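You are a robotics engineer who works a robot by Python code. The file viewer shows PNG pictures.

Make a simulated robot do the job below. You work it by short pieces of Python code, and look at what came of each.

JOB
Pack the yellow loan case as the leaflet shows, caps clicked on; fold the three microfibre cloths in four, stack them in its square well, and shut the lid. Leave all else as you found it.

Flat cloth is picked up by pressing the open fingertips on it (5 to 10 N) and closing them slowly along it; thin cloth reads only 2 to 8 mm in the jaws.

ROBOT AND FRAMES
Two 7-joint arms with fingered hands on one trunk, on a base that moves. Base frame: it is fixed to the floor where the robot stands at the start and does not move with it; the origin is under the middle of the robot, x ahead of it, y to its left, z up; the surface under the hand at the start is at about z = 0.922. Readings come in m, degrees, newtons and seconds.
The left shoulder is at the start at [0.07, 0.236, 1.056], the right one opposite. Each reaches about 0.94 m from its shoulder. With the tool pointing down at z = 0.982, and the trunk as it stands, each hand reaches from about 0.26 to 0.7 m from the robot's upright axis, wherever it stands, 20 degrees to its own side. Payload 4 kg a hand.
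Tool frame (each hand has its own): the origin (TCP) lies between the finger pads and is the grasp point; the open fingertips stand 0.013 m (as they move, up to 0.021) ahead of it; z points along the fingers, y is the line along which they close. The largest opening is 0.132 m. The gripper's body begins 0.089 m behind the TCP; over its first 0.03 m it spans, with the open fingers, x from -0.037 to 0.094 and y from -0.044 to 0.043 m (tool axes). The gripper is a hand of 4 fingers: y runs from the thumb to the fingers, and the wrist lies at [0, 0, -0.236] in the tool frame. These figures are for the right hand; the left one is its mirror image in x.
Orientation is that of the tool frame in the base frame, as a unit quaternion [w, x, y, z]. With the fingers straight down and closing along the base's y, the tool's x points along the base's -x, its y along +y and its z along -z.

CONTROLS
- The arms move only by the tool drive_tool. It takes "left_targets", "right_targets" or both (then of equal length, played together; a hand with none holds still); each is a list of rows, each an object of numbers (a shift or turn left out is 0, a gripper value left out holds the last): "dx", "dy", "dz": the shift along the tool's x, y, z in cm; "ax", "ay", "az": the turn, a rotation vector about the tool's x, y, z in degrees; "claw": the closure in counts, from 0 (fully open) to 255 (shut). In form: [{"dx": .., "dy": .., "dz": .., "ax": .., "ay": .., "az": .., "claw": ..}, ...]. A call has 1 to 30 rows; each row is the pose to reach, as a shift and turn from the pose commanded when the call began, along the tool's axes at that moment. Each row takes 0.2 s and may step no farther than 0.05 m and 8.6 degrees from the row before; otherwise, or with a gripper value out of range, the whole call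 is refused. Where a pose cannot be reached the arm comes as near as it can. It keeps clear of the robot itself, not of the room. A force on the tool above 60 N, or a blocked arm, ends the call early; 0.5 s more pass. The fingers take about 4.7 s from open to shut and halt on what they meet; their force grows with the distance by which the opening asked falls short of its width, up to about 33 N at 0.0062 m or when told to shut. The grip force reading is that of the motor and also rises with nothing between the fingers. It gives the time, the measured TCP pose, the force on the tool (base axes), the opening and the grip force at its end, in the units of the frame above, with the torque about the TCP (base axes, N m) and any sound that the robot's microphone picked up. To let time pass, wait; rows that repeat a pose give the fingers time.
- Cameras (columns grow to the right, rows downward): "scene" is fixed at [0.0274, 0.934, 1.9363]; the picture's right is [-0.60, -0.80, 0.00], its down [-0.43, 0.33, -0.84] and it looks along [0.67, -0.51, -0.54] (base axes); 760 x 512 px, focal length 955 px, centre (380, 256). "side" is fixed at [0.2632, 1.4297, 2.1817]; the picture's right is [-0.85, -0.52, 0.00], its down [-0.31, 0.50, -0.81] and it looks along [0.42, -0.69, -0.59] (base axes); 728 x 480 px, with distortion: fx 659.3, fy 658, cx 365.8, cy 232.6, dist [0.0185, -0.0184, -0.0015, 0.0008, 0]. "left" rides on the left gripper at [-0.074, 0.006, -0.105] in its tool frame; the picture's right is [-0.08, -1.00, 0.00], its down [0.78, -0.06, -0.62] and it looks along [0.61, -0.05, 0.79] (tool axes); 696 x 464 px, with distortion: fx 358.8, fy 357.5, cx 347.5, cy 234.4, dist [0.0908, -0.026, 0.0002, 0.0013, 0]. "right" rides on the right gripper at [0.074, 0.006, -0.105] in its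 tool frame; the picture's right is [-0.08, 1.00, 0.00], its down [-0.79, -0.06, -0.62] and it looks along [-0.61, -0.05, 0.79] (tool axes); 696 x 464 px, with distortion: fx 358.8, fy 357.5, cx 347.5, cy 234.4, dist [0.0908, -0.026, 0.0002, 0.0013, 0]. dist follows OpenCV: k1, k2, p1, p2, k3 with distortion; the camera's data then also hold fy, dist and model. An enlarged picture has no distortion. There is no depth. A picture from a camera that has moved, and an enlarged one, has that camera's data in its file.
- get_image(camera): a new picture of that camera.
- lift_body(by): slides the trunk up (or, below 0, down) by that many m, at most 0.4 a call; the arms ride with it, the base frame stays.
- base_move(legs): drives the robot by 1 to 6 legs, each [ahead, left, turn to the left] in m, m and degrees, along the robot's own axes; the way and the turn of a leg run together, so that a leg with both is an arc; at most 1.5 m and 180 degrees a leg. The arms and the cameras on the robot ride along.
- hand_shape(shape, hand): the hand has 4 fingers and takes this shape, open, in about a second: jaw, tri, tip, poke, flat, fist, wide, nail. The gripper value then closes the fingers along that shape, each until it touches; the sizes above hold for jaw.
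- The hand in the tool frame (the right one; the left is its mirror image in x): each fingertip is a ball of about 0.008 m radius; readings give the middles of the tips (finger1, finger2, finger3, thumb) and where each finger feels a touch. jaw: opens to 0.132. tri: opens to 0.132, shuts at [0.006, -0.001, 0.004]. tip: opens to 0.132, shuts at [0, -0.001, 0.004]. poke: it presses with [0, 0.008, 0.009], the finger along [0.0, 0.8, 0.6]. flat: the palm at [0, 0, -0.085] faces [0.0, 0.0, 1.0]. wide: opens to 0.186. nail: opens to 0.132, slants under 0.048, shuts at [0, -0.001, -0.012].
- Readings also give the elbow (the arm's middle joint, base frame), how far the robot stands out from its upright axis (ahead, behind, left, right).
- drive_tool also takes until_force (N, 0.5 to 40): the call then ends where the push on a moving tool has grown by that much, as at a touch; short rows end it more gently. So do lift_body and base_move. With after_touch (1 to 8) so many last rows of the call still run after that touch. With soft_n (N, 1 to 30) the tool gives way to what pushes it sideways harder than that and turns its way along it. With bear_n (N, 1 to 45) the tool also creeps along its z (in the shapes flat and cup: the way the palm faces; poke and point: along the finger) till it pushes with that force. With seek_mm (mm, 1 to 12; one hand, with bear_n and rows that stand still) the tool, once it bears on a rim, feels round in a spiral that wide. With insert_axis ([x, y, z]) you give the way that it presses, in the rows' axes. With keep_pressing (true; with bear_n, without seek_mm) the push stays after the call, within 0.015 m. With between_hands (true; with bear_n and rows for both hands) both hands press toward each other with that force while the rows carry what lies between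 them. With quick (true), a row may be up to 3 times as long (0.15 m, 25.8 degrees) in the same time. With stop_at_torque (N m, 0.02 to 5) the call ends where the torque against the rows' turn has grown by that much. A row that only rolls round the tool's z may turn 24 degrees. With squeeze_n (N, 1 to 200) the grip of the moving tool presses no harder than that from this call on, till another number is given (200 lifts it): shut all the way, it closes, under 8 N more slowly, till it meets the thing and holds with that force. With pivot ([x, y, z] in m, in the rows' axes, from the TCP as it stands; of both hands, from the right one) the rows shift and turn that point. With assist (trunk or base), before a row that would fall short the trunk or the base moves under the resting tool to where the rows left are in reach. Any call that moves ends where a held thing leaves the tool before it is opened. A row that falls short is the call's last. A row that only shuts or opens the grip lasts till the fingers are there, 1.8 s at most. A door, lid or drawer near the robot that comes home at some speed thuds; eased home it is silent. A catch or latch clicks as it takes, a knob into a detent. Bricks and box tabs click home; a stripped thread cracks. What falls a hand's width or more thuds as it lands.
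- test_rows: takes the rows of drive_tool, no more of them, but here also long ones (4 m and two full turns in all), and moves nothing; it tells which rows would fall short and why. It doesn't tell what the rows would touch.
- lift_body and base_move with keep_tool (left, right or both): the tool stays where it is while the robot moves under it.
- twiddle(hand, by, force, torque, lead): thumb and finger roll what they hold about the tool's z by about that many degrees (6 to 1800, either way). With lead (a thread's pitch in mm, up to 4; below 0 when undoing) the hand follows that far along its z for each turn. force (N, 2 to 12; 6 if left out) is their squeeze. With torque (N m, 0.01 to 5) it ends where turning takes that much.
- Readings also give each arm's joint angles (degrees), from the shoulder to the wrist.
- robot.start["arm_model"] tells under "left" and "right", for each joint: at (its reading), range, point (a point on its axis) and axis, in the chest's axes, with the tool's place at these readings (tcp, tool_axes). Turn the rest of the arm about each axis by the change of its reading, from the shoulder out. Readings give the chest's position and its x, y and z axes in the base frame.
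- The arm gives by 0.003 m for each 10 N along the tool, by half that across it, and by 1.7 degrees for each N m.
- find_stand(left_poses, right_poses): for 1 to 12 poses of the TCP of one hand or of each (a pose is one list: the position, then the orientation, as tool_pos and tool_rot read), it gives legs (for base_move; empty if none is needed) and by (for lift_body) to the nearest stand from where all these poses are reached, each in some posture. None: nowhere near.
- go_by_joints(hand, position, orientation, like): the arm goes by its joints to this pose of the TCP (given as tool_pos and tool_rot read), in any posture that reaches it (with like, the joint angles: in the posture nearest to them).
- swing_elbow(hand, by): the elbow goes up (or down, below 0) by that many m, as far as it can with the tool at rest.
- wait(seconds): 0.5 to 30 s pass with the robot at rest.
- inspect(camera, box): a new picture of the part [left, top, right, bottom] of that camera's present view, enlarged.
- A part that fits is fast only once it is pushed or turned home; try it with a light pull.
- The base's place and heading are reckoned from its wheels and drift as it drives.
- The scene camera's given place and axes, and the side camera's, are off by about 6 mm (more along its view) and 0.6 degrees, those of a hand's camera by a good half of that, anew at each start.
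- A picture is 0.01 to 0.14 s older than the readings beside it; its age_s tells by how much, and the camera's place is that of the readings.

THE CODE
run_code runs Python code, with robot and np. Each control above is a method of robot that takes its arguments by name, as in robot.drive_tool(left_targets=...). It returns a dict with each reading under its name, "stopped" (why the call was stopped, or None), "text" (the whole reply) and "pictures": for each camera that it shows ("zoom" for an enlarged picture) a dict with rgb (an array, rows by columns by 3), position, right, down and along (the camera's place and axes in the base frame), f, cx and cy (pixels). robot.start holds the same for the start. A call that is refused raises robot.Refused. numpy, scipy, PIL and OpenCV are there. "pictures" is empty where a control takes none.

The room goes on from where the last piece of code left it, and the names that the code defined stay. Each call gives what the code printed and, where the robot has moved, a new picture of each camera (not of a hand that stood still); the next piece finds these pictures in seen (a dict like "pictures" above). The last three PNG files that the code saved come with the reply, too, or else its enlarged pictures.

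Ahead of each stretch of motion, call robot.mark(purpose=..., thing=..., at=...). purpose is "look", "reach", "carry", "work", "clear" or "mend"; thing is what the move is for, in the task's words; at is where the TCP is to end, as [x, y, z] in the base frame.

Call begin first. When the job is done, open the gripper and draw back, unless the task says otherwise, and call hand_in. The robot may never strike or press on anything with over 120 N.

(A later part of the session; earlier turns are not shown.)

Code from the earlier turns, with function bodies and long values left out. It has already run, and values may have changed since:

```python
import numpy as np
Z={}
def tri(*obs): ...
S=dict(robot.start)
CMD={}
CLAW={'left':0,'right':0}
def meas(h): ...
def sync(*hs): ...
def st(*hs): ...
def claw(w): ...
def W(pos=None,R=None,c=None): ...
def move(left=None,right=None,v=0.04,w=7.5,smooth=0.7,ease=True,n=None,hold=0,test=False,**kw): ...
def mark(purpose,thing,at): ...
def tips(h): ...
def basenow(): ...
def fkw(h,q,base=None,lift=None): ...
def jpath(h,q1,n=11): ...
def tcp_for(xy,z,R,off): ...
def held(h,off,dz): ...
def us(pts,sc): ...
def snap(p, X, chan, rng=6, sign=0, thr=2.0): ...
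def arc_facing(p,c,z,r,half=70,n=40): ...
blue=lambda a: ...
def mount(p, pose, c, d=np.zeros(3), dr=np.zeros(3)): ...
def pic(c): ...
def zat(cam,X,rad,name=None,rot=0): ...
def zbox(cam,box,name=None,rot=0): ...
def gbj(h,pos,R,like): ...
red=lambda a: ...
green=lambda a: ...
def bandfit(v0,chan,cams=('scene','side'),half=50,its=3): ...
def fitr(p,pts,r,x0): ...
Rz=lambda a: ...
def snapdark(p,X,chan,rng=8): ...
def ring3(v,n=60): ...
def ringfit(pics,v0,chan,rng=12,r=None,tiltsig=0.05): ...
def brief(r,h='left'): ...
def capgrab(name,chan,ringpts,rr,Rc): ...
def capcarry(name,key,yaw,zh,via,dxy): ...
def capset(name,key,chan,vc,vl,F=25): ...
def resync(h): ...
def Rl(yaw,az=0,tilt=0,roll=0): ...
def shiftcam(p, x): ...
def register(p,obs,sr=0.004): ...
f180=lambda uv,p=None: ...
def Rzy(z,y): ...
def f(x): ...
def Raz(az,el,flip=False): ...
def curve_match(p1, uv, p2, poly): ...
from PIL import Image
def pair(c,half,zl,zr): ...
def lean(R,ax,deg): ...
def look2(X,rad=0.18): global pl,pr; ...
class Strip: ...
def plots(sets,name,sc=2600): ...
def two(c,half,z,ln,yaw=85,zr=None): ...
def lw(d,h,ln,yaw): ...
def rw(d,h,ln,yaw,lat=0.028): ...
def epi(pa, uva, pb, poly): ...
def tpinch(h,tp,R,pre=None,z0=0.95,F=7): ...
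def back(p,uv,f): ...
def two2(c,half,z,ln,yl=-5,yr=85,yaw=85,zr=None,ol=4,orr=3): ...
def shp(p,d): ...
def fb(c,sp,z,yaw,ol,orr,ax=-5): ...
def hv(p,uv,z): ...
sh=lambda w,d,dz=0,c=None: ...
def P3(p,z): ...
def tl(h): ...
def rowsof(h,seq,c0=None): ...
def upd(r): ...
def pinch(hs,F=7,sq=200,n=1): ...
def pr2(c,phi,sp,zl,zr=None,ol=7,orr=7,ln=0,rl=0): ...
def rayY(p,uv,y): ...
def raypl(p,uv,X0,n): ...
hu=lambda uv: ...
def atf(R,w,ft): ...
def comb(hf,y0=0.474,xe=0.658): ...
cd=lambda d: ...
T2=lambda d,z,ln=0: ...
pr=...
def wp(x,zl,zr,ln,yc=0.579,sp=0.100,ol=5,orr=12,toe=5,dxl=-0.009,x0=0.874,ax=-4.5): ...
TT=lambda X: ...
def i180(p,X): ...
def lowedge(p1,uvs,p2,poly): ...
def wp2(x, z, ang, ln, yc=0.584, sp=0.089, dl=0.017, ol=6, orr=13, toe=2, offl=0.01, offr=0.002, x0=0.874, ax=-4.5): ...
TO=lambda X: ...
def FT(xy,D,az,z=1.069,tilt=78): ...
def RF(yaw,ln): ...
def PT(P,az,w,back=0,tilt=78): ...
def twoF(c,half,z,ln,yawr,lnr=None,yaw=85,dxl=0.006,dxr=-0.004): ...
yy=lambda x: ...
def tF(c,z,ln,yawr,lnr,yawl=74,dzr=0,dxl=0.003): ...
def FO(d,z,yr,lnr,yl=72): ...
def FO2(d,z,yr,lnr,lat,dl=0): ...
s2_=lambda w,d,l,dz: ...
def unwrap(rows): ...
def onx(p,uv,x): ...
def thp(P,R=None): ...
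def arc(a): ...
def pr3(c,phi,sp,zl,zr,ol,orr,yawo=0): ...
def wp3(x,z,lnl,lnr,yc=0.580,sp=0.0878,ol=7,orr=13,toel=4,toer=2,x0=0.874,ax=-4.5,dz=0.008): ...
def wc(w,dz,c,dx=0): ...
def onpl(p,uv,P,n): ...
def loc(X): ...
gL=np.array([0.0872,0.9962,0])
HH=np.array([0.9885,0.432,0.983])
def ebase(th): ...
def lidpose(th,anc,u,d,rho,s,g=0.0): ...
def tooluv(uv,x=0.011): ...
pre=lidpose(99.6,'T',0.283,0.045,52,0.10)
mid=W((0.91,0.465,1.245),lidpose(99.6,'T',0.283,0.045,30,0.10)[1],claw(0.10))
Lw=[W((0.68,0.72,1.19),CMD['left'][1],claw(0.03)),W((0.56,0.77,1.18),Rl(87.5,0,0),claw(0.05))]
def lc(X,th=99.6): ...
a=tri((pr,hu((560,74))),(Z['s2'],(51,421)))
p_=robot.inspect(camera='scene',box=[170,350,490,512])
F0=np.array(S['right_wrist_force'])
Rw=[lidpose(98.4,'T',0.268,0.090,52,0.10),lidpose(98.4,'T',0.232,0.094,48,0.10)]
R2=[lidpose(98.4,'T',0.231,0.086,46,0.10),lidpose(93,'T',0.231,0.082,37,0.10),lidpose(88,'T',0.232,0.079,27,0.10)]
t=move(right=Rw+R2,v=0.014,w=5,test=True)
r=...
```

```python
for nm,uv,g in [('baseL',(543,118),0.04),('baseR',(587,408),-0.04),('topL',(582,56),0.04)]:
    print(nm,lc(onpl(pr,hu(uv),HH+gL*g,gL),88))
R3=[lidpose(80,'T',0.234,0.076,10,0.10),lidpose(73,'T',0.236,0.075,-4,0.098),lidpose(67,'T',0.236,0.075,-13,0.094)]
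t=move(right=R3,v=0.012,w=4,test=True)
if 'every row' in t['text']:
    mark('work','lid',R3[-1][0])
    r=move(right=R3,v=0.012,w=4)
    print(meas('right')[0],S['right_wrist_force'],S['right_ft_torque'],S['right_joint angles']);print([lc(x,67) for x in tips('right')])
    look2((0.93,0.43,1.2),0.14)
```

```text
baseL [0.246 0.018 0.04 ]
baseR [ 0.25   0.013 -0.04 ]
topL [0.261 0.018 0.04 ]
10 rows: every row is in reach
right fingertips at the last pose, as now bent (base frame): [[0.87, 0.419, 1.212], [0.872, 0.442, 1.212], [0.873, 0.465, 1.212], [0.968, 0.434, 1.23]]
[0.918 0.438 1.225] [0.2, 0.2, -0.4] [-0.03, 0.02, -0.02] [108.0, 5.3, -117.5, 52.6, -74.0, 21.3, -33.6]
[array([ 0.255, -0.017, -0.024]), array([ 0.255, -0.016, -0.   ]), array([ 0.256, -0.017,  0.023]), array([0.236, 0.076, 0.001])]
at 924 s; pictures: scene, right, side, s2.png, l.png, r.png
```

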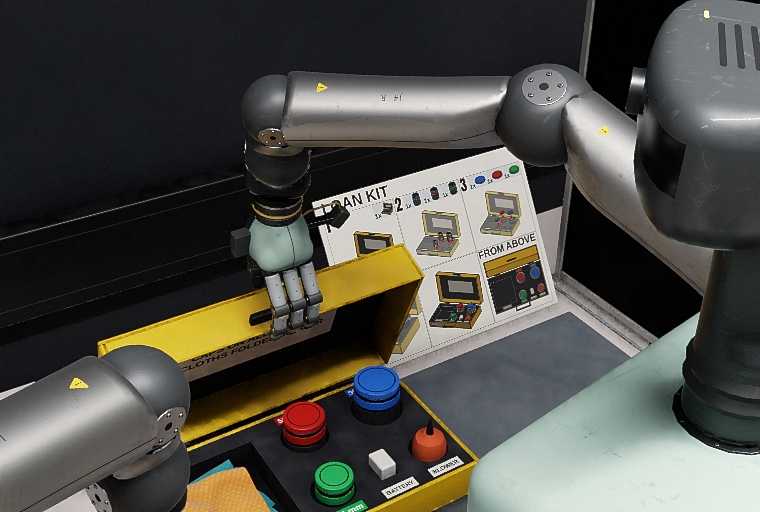

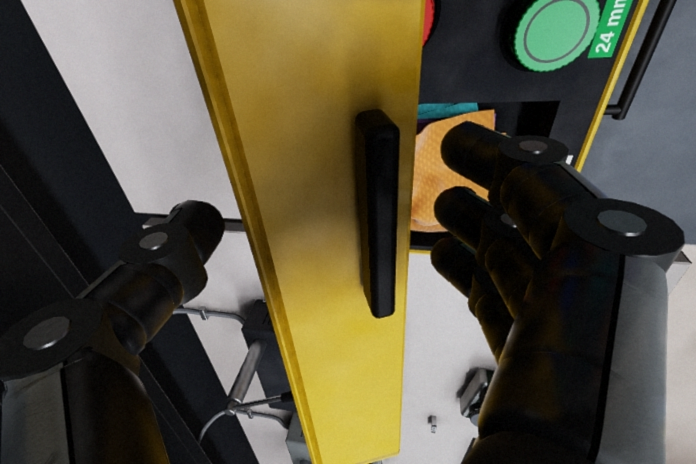

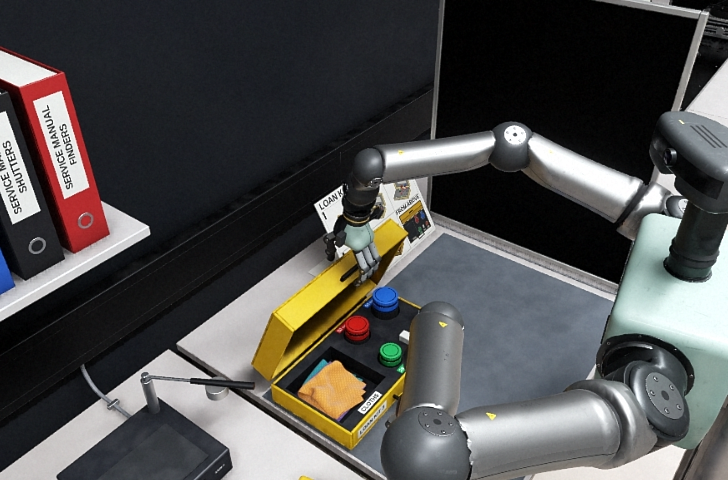

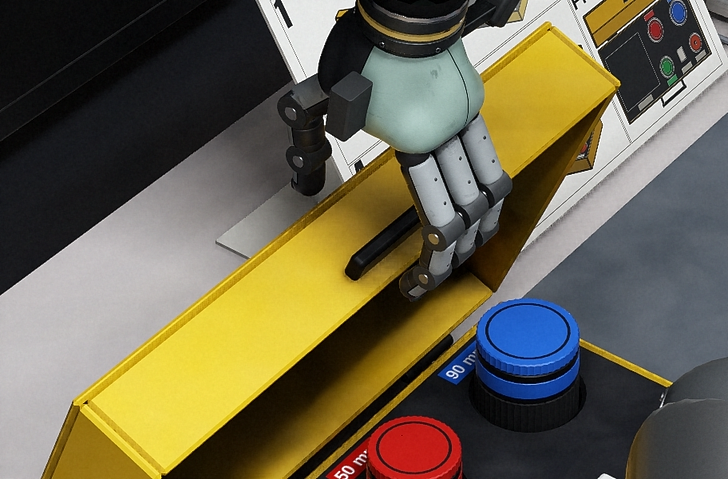

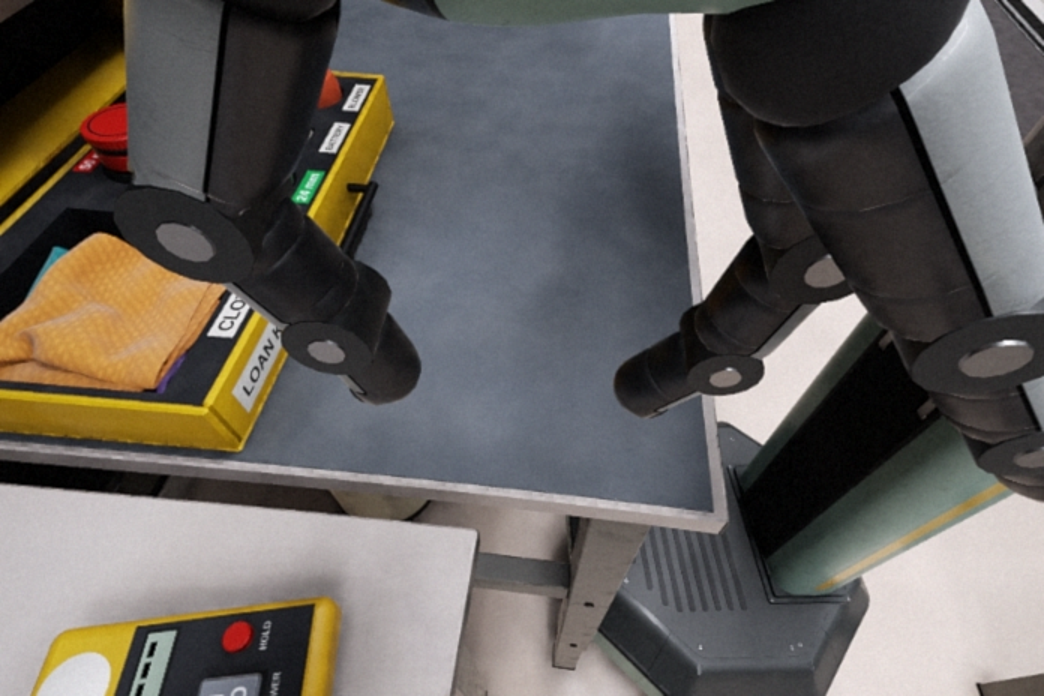

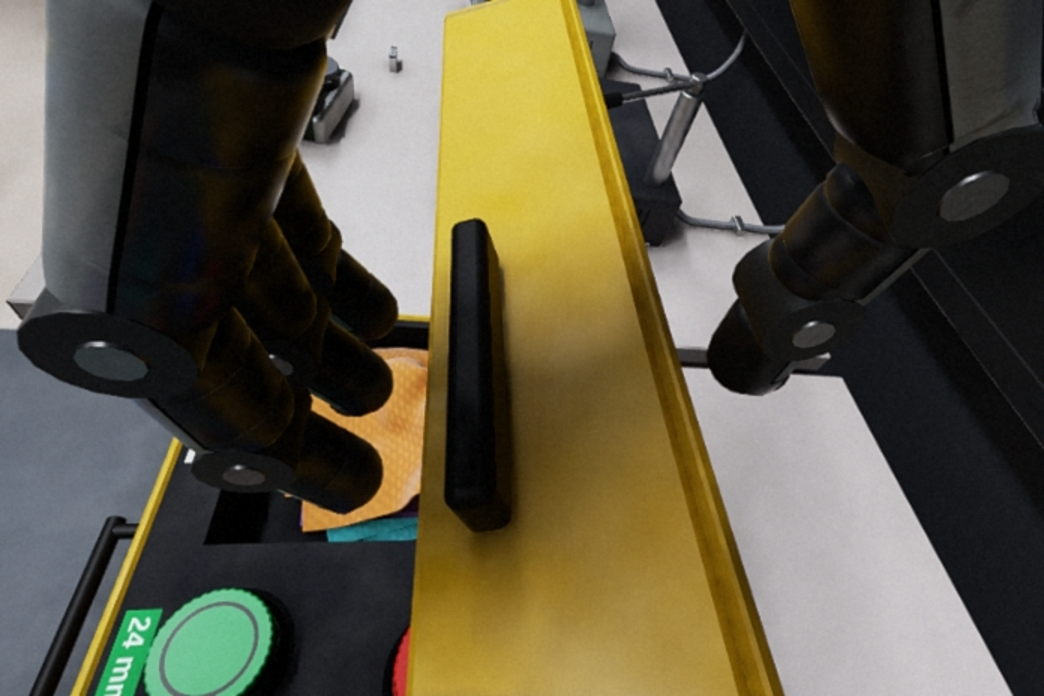

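```python
for nm,uv,g in [('baseRback',(510,520),-0.04),('baseLback',(498,258),0.04),('topL',(468,223),0.04),('topR',(470,500),-0.04),('rimL',(446,17),0.219)]:
    print(nm,lc(onpl(pr,hu(uv),HH+gL*g,gL),67))
a=tri((pr,hu((453,228))),(Z['s2'],(347,270)));print('tab top L',a,lc(a[0],67))
R4=[lidpose(62,'F',0.2555,-0.002,-17,0.082),lidpose(55,'F',0.255,0.005,-20,0.077),lidpose(48,'F',0.2545,0.006,-22,0.077),lidpose(40,'F',0.2545,0.006,-25,0.079)]
t=move(right=R4,v=0.012,w=4,test=True)
if 'every row' in t['text']:
    mark('work','lid',R4[-1][0])
    r=move(right=R4,v=0.012,w=4)
    print(meas('right')[0],S['right_width'],S['right_wrist_force'],S['right_ft_torque'],S['right_joint angles']);print([lc(x,40) for x in tips('right')])
    look2((0.84,0.43,1.15),0.14)
```

```text
baseRback [ 0.258  0.021 -0.04 ]
baseLback [0.248 0.019 0.04 ]
topL [0.262 0.015 0.04 ]
topR [ 0.27   0.017 -0.04 ]
rimL [0.244 0.    0.219]
tab top L (array([0.903, 0.484, 1.226]), array([0.003, 0.003])) [0.259 0.012 0.045]
11 rows: every row is in reach
right fingertips at the last pose, as now bent (base frame): [[0.79, 0.426, 1.148], [0.793, 0.449, 1.148], [0.794, 0.472, 1.148], [0.876, 0.442, 1.189]]
[0.83  0.446 1.172] 0.0566 [-1.3, 0.7, 0.9] [0.01, 0.05, -0.07] [106.7, 19.5, -112.4, 97.2, -69.2, -11.2, -4.7]
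[array([ 0.256,  0.006, -0.024]), array([0.255, 0.007, 0.   ]), array([0.255, 0.008, 0.022]), array([ 0.225,  0.076, -0.001])]
at 926 s; pictures: scene, right, side, s2.png, l.png, r.png
```

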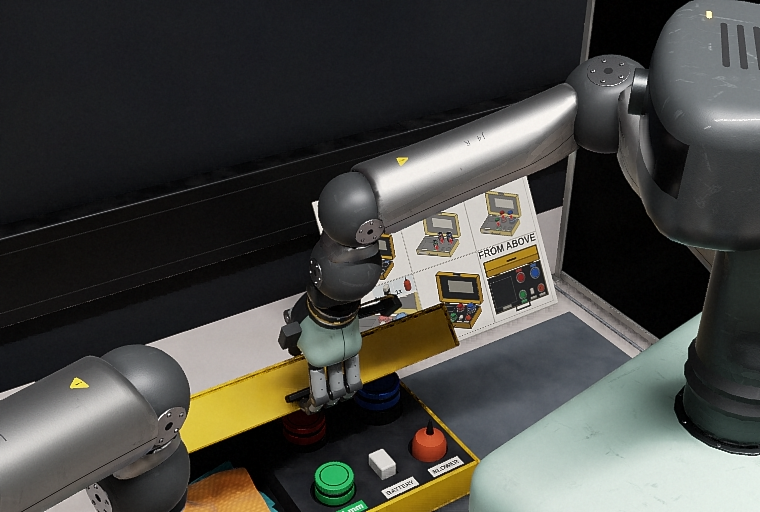

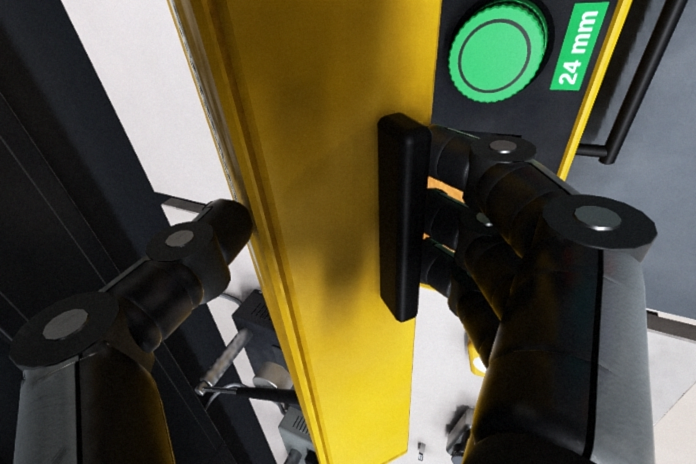

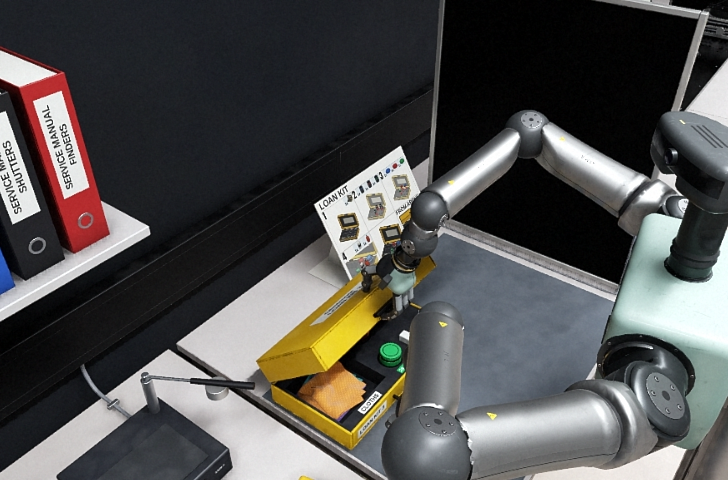

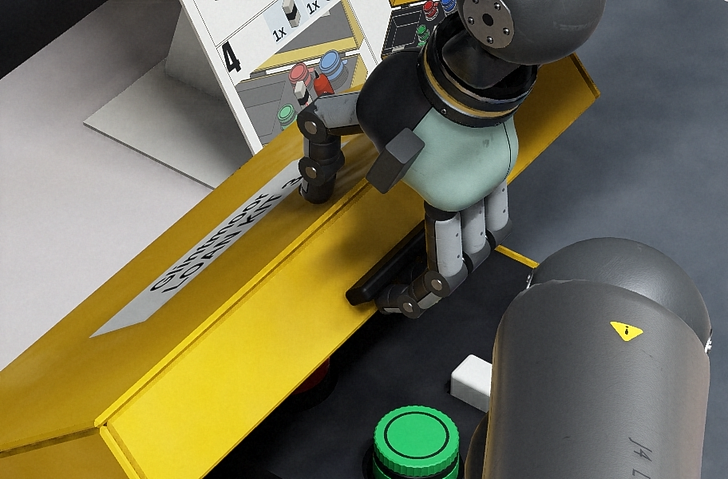

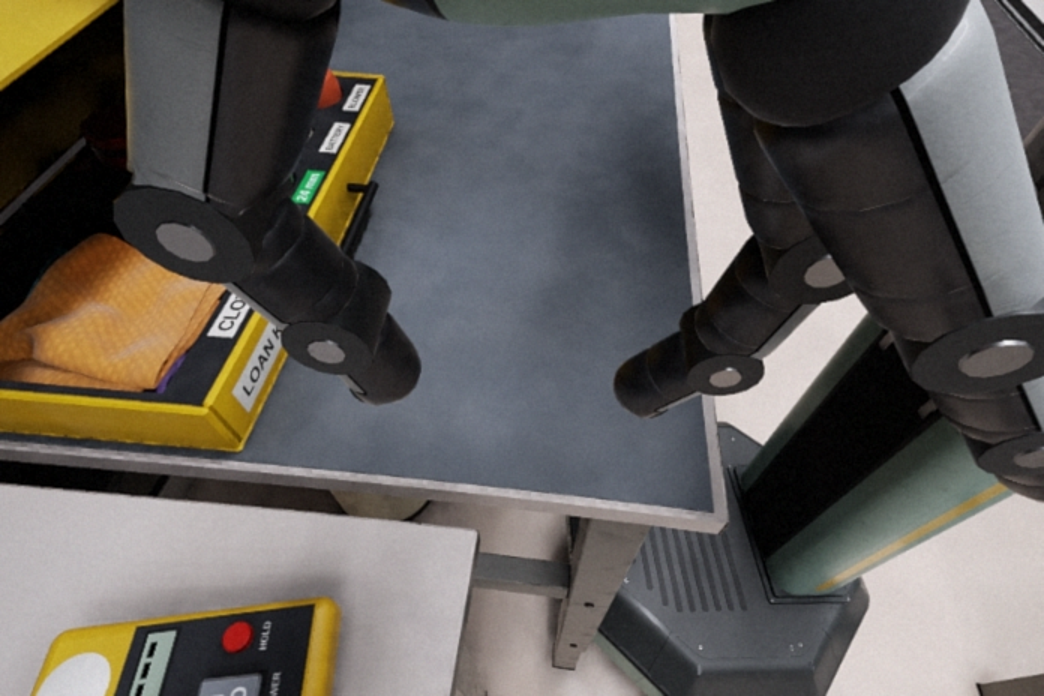

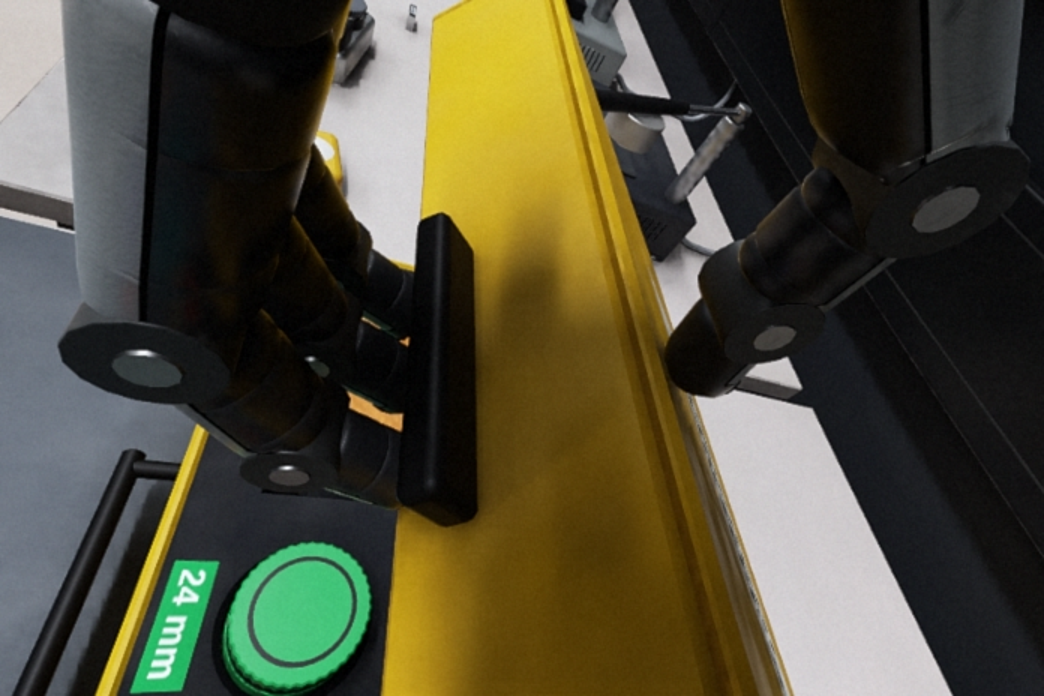

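```python
R5=[lidpose(30,'F',0.255,0.0055,-28,0.082),lidpose(20,'F',0.255,0.005,-31,0.085),lidpose(12,'F',0.255,0.0045,-34,0.088),lidpose(5,'F',0.255,0.004,-36,0.091)]
t=move(right=R5+[lidpose(-1,'F',0.255,0.004,-38,0.093)],v=0.014,w=4,test=True)
if 'every row' in t['text']:
    mark('work','lid',R5[-1][0])
    r=move(right=R5,v=0.014,w=4)
    print(meas('right')[0],S['right_width'],S['right_wrist_force'],S['right_ft_torque'],S['right_joint angles']);print([lc(x,5) for x in tips('right')]);print([k for k in S if 'sound' in k], r.get('sound'))
    look2((0.77,0.45,1.02),0.14)
```

```text
14 rows: every row is in reach
right fingertips at the last pose, as now bent (base frame): [[0.738, 0.431, 0.989], [0.741, 0.454, 0.99], [0.743, 0.477, 0.99], [0.783, 0.45, 1.05]]
[0.761 0.452 1.046] 0.0742 [-1.2, 0.3, -1.6] [0.04, -0.04, -0.05] [91.4, 5.9, -128.4, 108.1, -74.9, -55.4, 29.8]
[array([ 0.256,  0.001, -0.023]), array([ 0.256,  0.003, -0.   ]), array([0.256, 0.002, 0.023]), array([0.205, 0.078, 0.   ])]
[] None
at 929 s; pictures: scene, right, side, s2.png, l.png, r.png
```

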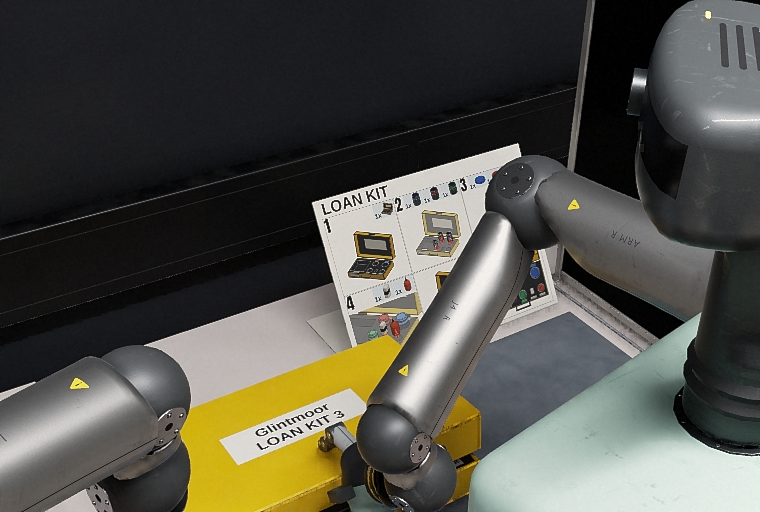

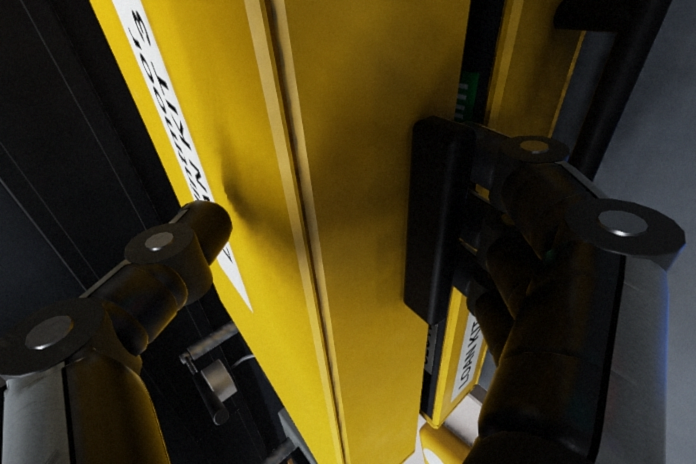

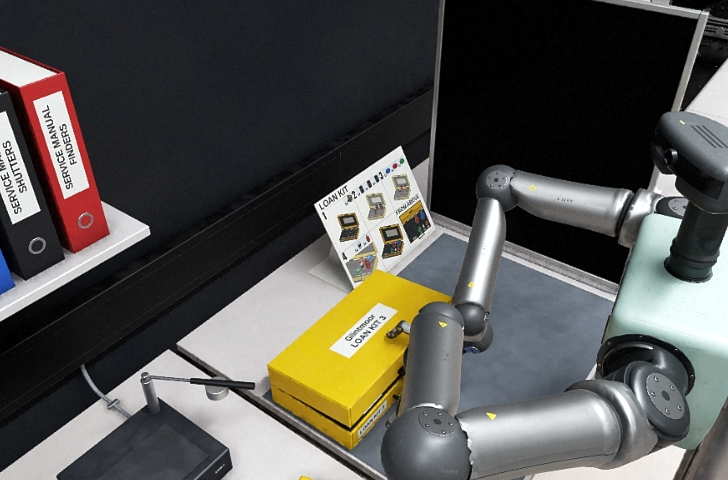

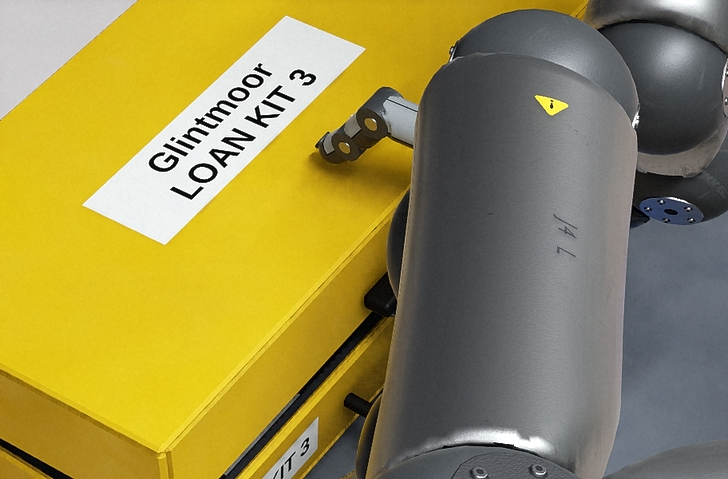

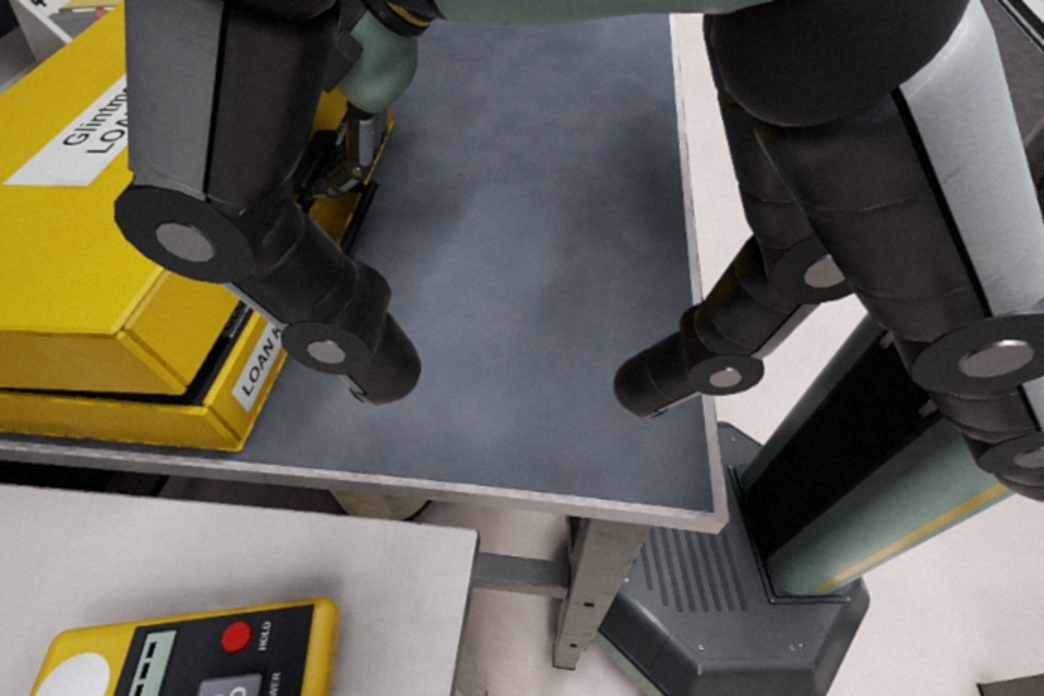

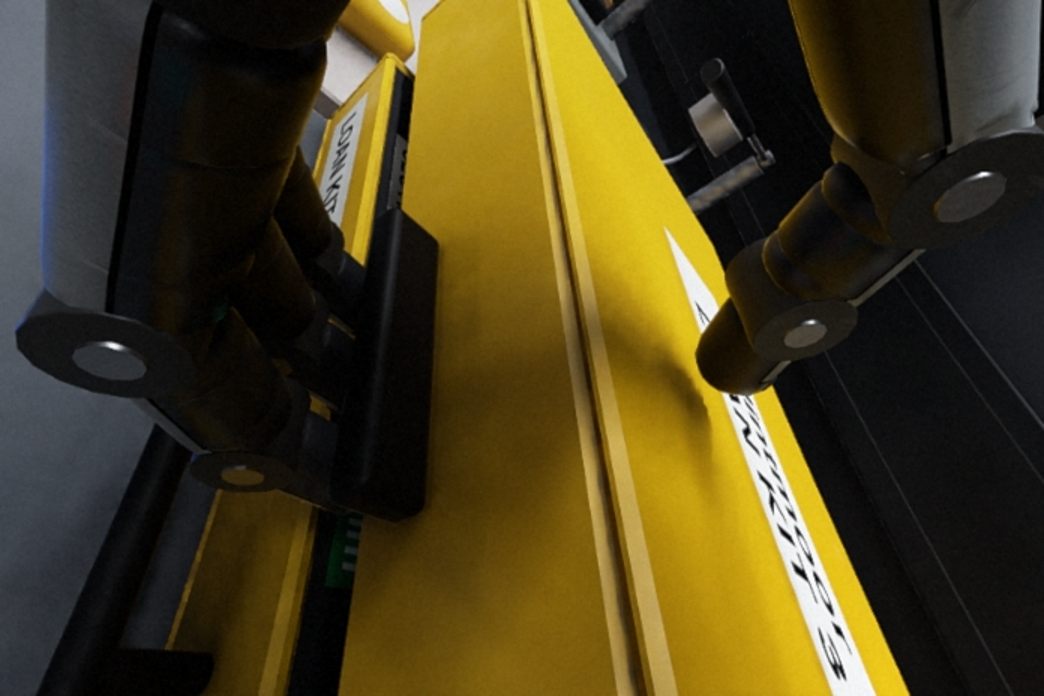

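```python
w0=lidpose(0,'F',0.256,0.004,-37,0.092)
R6=[w0,W(w0[0]+[-0.001,0,-0.014],w0[1],w0[2])]
t=move(right=R6,v=0.004,w=3,test=True)
if 'every row' in t['text']:
    mark('work','lid',w0[0]+[0,0,-0.006])
    r=move(right=R6,v=0.004,w=3,until_force=10)
    print(r['text']);print([lc(x,0) for x in tips('right')])
    look2((0.77,0.45,1.02),0.14)
```

```text
11 rows: every row is in reach
right fingertips at the last pose, as now bent (base frame): [[0.731, 0.432, 0.972], [0.733, 0.455, 0.972], [0.735, 0.477, 0.972], [0.786, 0.45, 1.047]]
clock: 932.1
left_tool_pos: [0.5599, 0.7695, 1.1788]
left_tool_rot: [0.0, -0.693, 0.721, -0.001]
left_wrist_force: [-0.1, -0.1, 1.1]
left_ft_torque: [0.04, -0.05, 0.01]
left_width: 0.048
left_gripper_force: 0.0
left_shape: tip
left_fingertips: [[-0.0233, 0.1018, -0.0121], [0.0005, 0.0331, 0.0056], [0.0227, 0.1021, -0.013], [0.0001, -0.0342, 0.0036]]
left_joint angles: [121.0, 54.6, -119.3, 137.2, -74.9, 9.2, -16.2]
left_elbow: [0.4371, 1.017, 1.56]
right_tool_pos: [0.7545, 0.4527, 1.015]
right_tool_rot: [0.305, -0.604, 0.658, -0.331]
right_wrist_force: [-3.4, 0.1, 7.7]
right_ft_torque: [-0.01, -0.4, -0.06]
right_width: 0.0763
right_gripper_force: 0.0
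right_shape: jaw
right_fingertips: [[0.0234, 0.0452, 0.0048], [0.0005, 0.0452, 0.0056], [-0.0232, 0.0451, 0.006], [0.0002, -0.0498, 0.0043]]
right_touch: [-, -, -, [0.0002, -0.0457, 0.0081]]
right_joint angles: [84.9, 2.0, -131.7, 102.8, -78.8, -63.1, 36.2]
right_elbow: [0.624, 0.3, 1.4062]
right joints allow a turn about the tool's z of: [360.0, -220.0]
trunk travel left (down, up): [-0.937, 0.003]
robot x, y, heading: [0.1947, 0.4994, 3.5]
stands out: [0.6, 0.29, 0.58, 0.31]
chest position: [0.2002, 0.5019, 1.4582]
chest axes: [[0.9983, 0.0581, -0.0019], [-0.0581, 0.9983, -0.0014], [0.0018, 0.0015, 1.0]]
heard: click
stops so far: 1
[array([ 0.258, -0.007, -0.023]), array([ 0.257, -0.008, -0.   ]), array([ 0.257, -0.008,  0.023]), array([0.202, 0.07 , 0.   ])]
at 932 s; pictures: scene, right, side, s2.png, l.png, r.png
```

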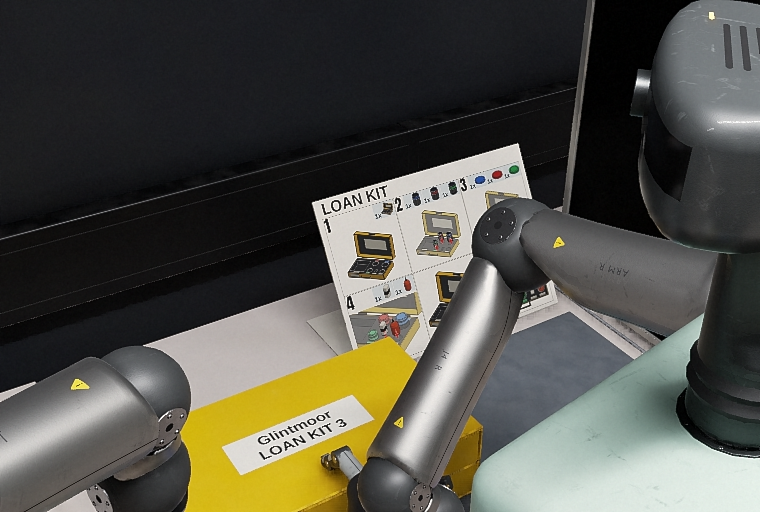

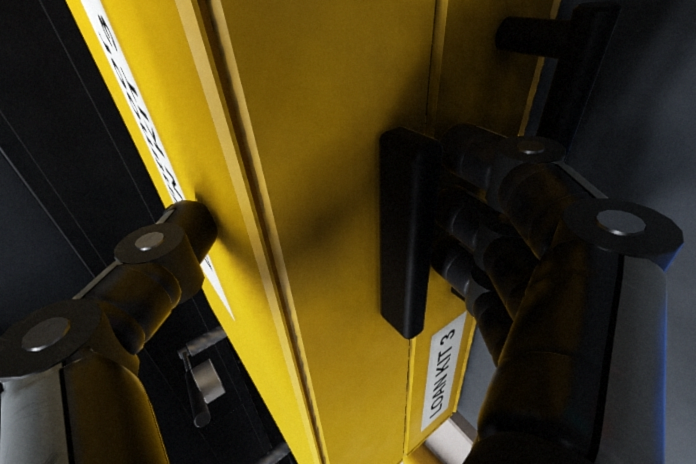

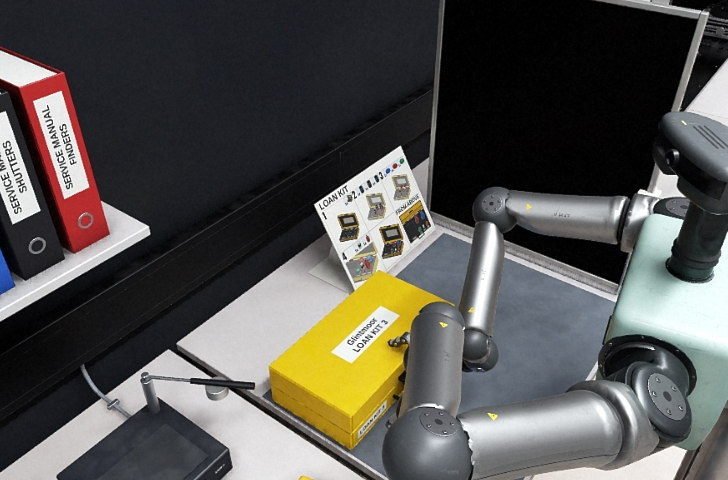

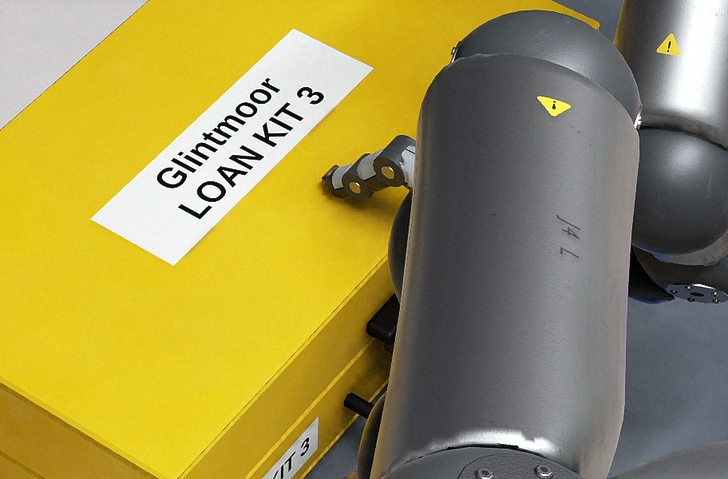

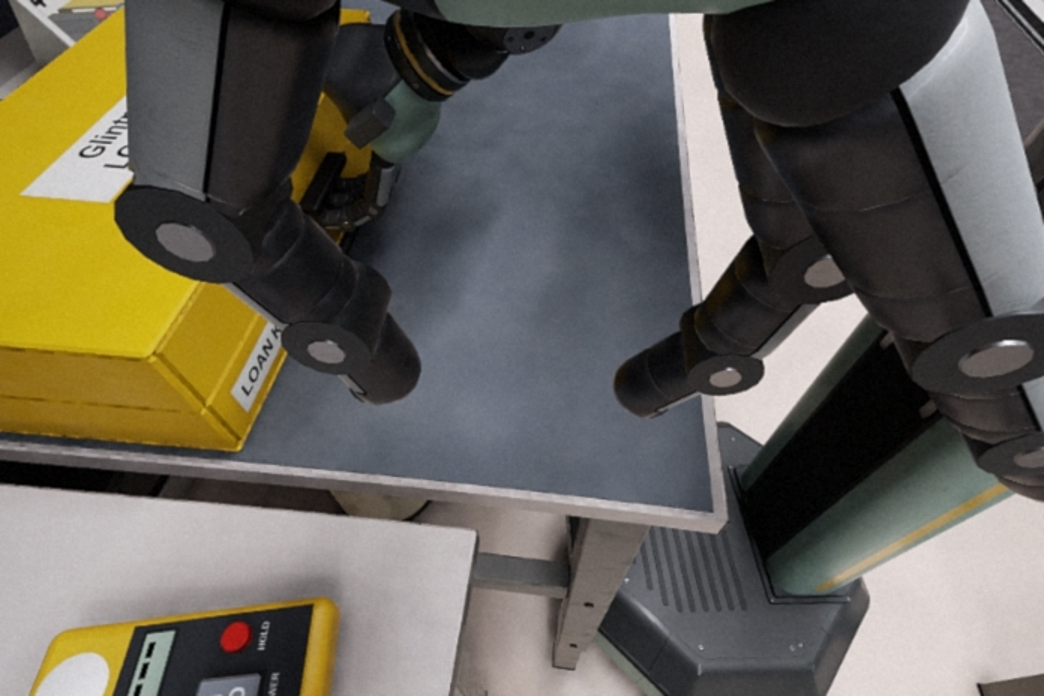

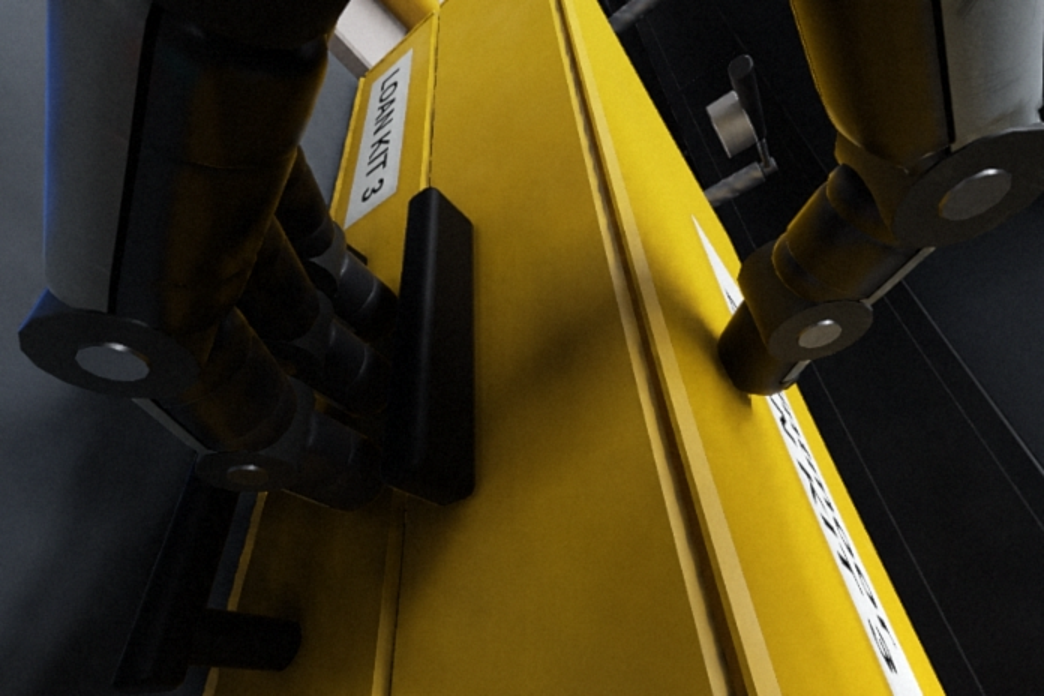

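```python
sync();pc,Rc=CMD['right'];c0=CLAW['right']
Rend=lean(Rl(85,0,0),gL,-18)
Rw=[W(pc+[-0.008,0.001,0.007],Rc,c0),W(pc+[-0.035,0.003,0.016],Rc,c0),W((0.66,0.43,1.085),lean(Rl(85,0,0),gL,-38),claw(0.10)),W((0.58,0.37,1.16),Rend,0)]
pl_,Rl_=CMD['left']
Lw=[W(pl_,Rl_,CLAW['left']-12),W(pl_,Rl_,CLAW['left']-40),W(pl_,Rl_,70),W(pl_,Rl_,0)]
t=move(left=Lw,right=Rw,v=0.018,w=5,smooth=0.4,test=True)
if 'every row' in t['text']:
    mark('clear','lid',Rw[-1][0])
    r=move(left=Lw,right=Rw,v=0.018,w=5,smooth=0.4)
    print(r['text'])
    p_=robot.inspect(camera='side',box=[220,180,500,470]);Image.fromarray(p_['pictures']['zoom']['rgb']).save('k1.png')
    p_=robot.inspect(camera='scene',box=[150,300,520,512]);Image.fromarray(p_['pictures']['zoom']['rgb']).save('k2.png')
    Z['k3']=zat('left',np.array([0.79,0.6,0.985]),0.14,'k3.png',180)
```

```text
16 rows: right hand would fall short: row 15, 16 (row 15: joint 4, 5 at its end (1 is at the shoulder); short by 0.017 m and 3.0 degrees; the last pose is in reach with the trunk moved by -0.2 m; with assist the robot looks for a place from which the rows are in reach)
left fingertips at the last pose, as now bent (base frame): [[0.46, 0.797, 1.191], [0.528, 0.771, 1.173], [0.457, 0.751, 1.192], [0.594, 0.768, 1.175]]
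right fingertips at the last pose, as now bent (base frame): [[0.539, 0.35, 1.14], [0.542, 0.373, 1.139], [0.544, 0.396, 1.139], [0.631, 0.365, 1.17]]
at 932 s; pictures: scene, side
```

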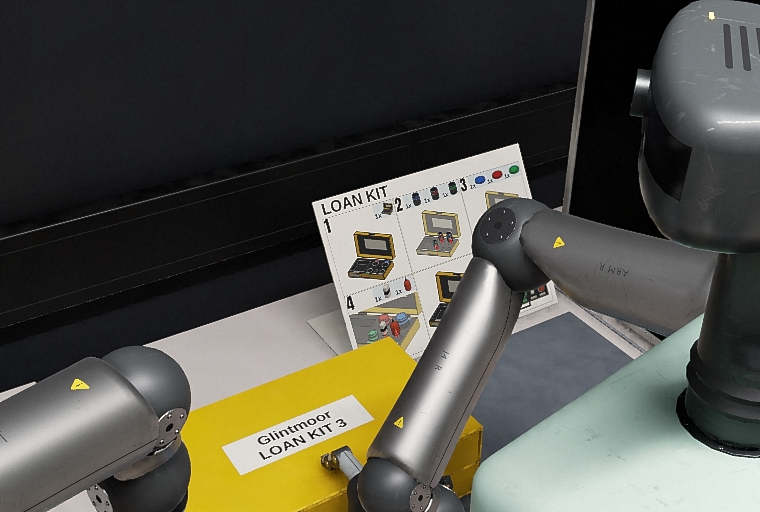

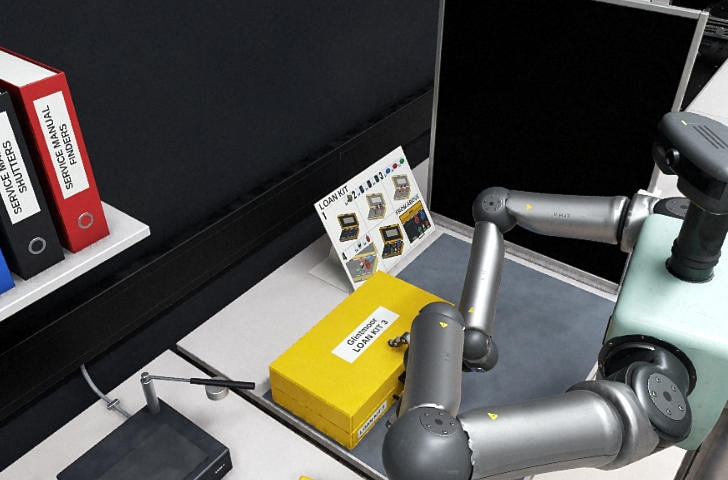

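```python
for endp,pitch in (((0.59,0.38,1.16),-3),((0.61,0.38,1.17),0),((0.62,0.40,1.19),0)):
    Rw=[W(pc+[-0.008,0.001,0.007],Rc,c0),W(pc+[-0.035,0.003,0.016],Rc,c0),W((0.665,0.43,1.085),lean(Rl(85,0,0),gL,-30),claw(0.10)),W(endp,lean(Rl(85,0,0),gL,pitch),0)]
    t=move(left=Lw,right=Rw,v=0.018,w=5,smooth=0.4,test=True)
    if 'every row' in t['text']: break
if 'every row' in t['text']:
    mark('clear','lid',Rw[-1][0])
    r=move(left=Lw,right=Rw,v=0.018,w=5,smooth=0.4)
    print(r['text'])
    p_=robot.inspect(camera='side',box=[220,180,500,470]);Image.fromarray(p_['pictures']['zoom']['rgb']).save('k1.png')
    p_=robot.inspect(camera='scene',box=[150,300,520,512]);Image.fromarray(p_['pictures']['zoom']['rgb']).save('k2.png')
    Z['k3']=zat('left',np.array([0.79,0.6,0.985]),0.14,'k3.png',180)
```

```text
16 rows: every row is in reach
left fingertips at the last pose, as now bent (base frame): [[0.46, 0.797, 1.191], [0.528, 0.771, 1.173], [0.457, 0.751, 1.192], [0.594, 0.768, 1.175]]
right fingertips at the last pose, as now bent (base frame): [[0.546, 0.361, 1.151], [0.548, 0.384, 1.15], [0.55, 0.407, 1.15], [0.643, 0.375, 1.156]]
clock: 936.4
left_tool_pos: [0.5605, 0.7689, 1.1788]
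left_tool_rot: [0.0, -0.693, 0.721, -0.001]
left_wrist_force: [0.0, -0.4, 0.6]
left_ft_torque: [0.09, -0.01, 0.01]
left_width: 0.132
left_gripper_force: 0.0
left_shape: tip
left_fingertips: [[-0.0233, 0.1018, -0.0121], [-0.0002, 0.0743, 0.0051], [0.0227, 0.1021, -0.013], [-0.0007, -0.0762, 0.0039]]
left_joint angles: [121.2, 54.7, -119.2, 137.4, -75.0, 9.4, -16.2]
left_elbow: [0.436, 1.0178, 1.5601]
right_tool_pos: [0.5928, 0.3794, 1.1578]
right_tool_rot: [0.015, -0.676, 0.737, -0.017]
right_wrist_force: [0.3, 0.6, -0.4]
right_ft_torque: [-0.1, 0.04, -0.01]
right_width: 0.1318
right_gripper_force: 0.0
right_shape: jaw
right_fingertips: [[0.0224, 0.0741, 0.0059], [0.0002, 0.0736, 0.0057], [-0.0231, 0.0746, 0.0045], [-0.0004, -0.0762, 0.0038]]
right_joint angles: [120.6, 31.3, -122.2, 134.6, -62.2, 5.6, 16.2]
right_elbow: [0.5651, 0.1268, 1.6011]
left joints allow a turn about the tool's z of: [150.0, -190.0]
right joints allow a turn about the tool's z of: [150.0, -190.0]
trunk travel left (down, up): [-0.937, 0.003]
robot x, y, heading: [0.1947, 0.4994, 3.5]
stands out: [0.48, 0.29, 0.58, 0.47]
chest position: [0.202, 0.5008, 1.457]
chest axes: [[0.9983, 0.0581, -0.003], [-0.0581, 0.9983, -0.0005], [0.003, 0.0007, 1.0]]
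stops so far: 1
at 936 s; pictures: scene, right, left, side, k1.png, k2.png, k3.png
```

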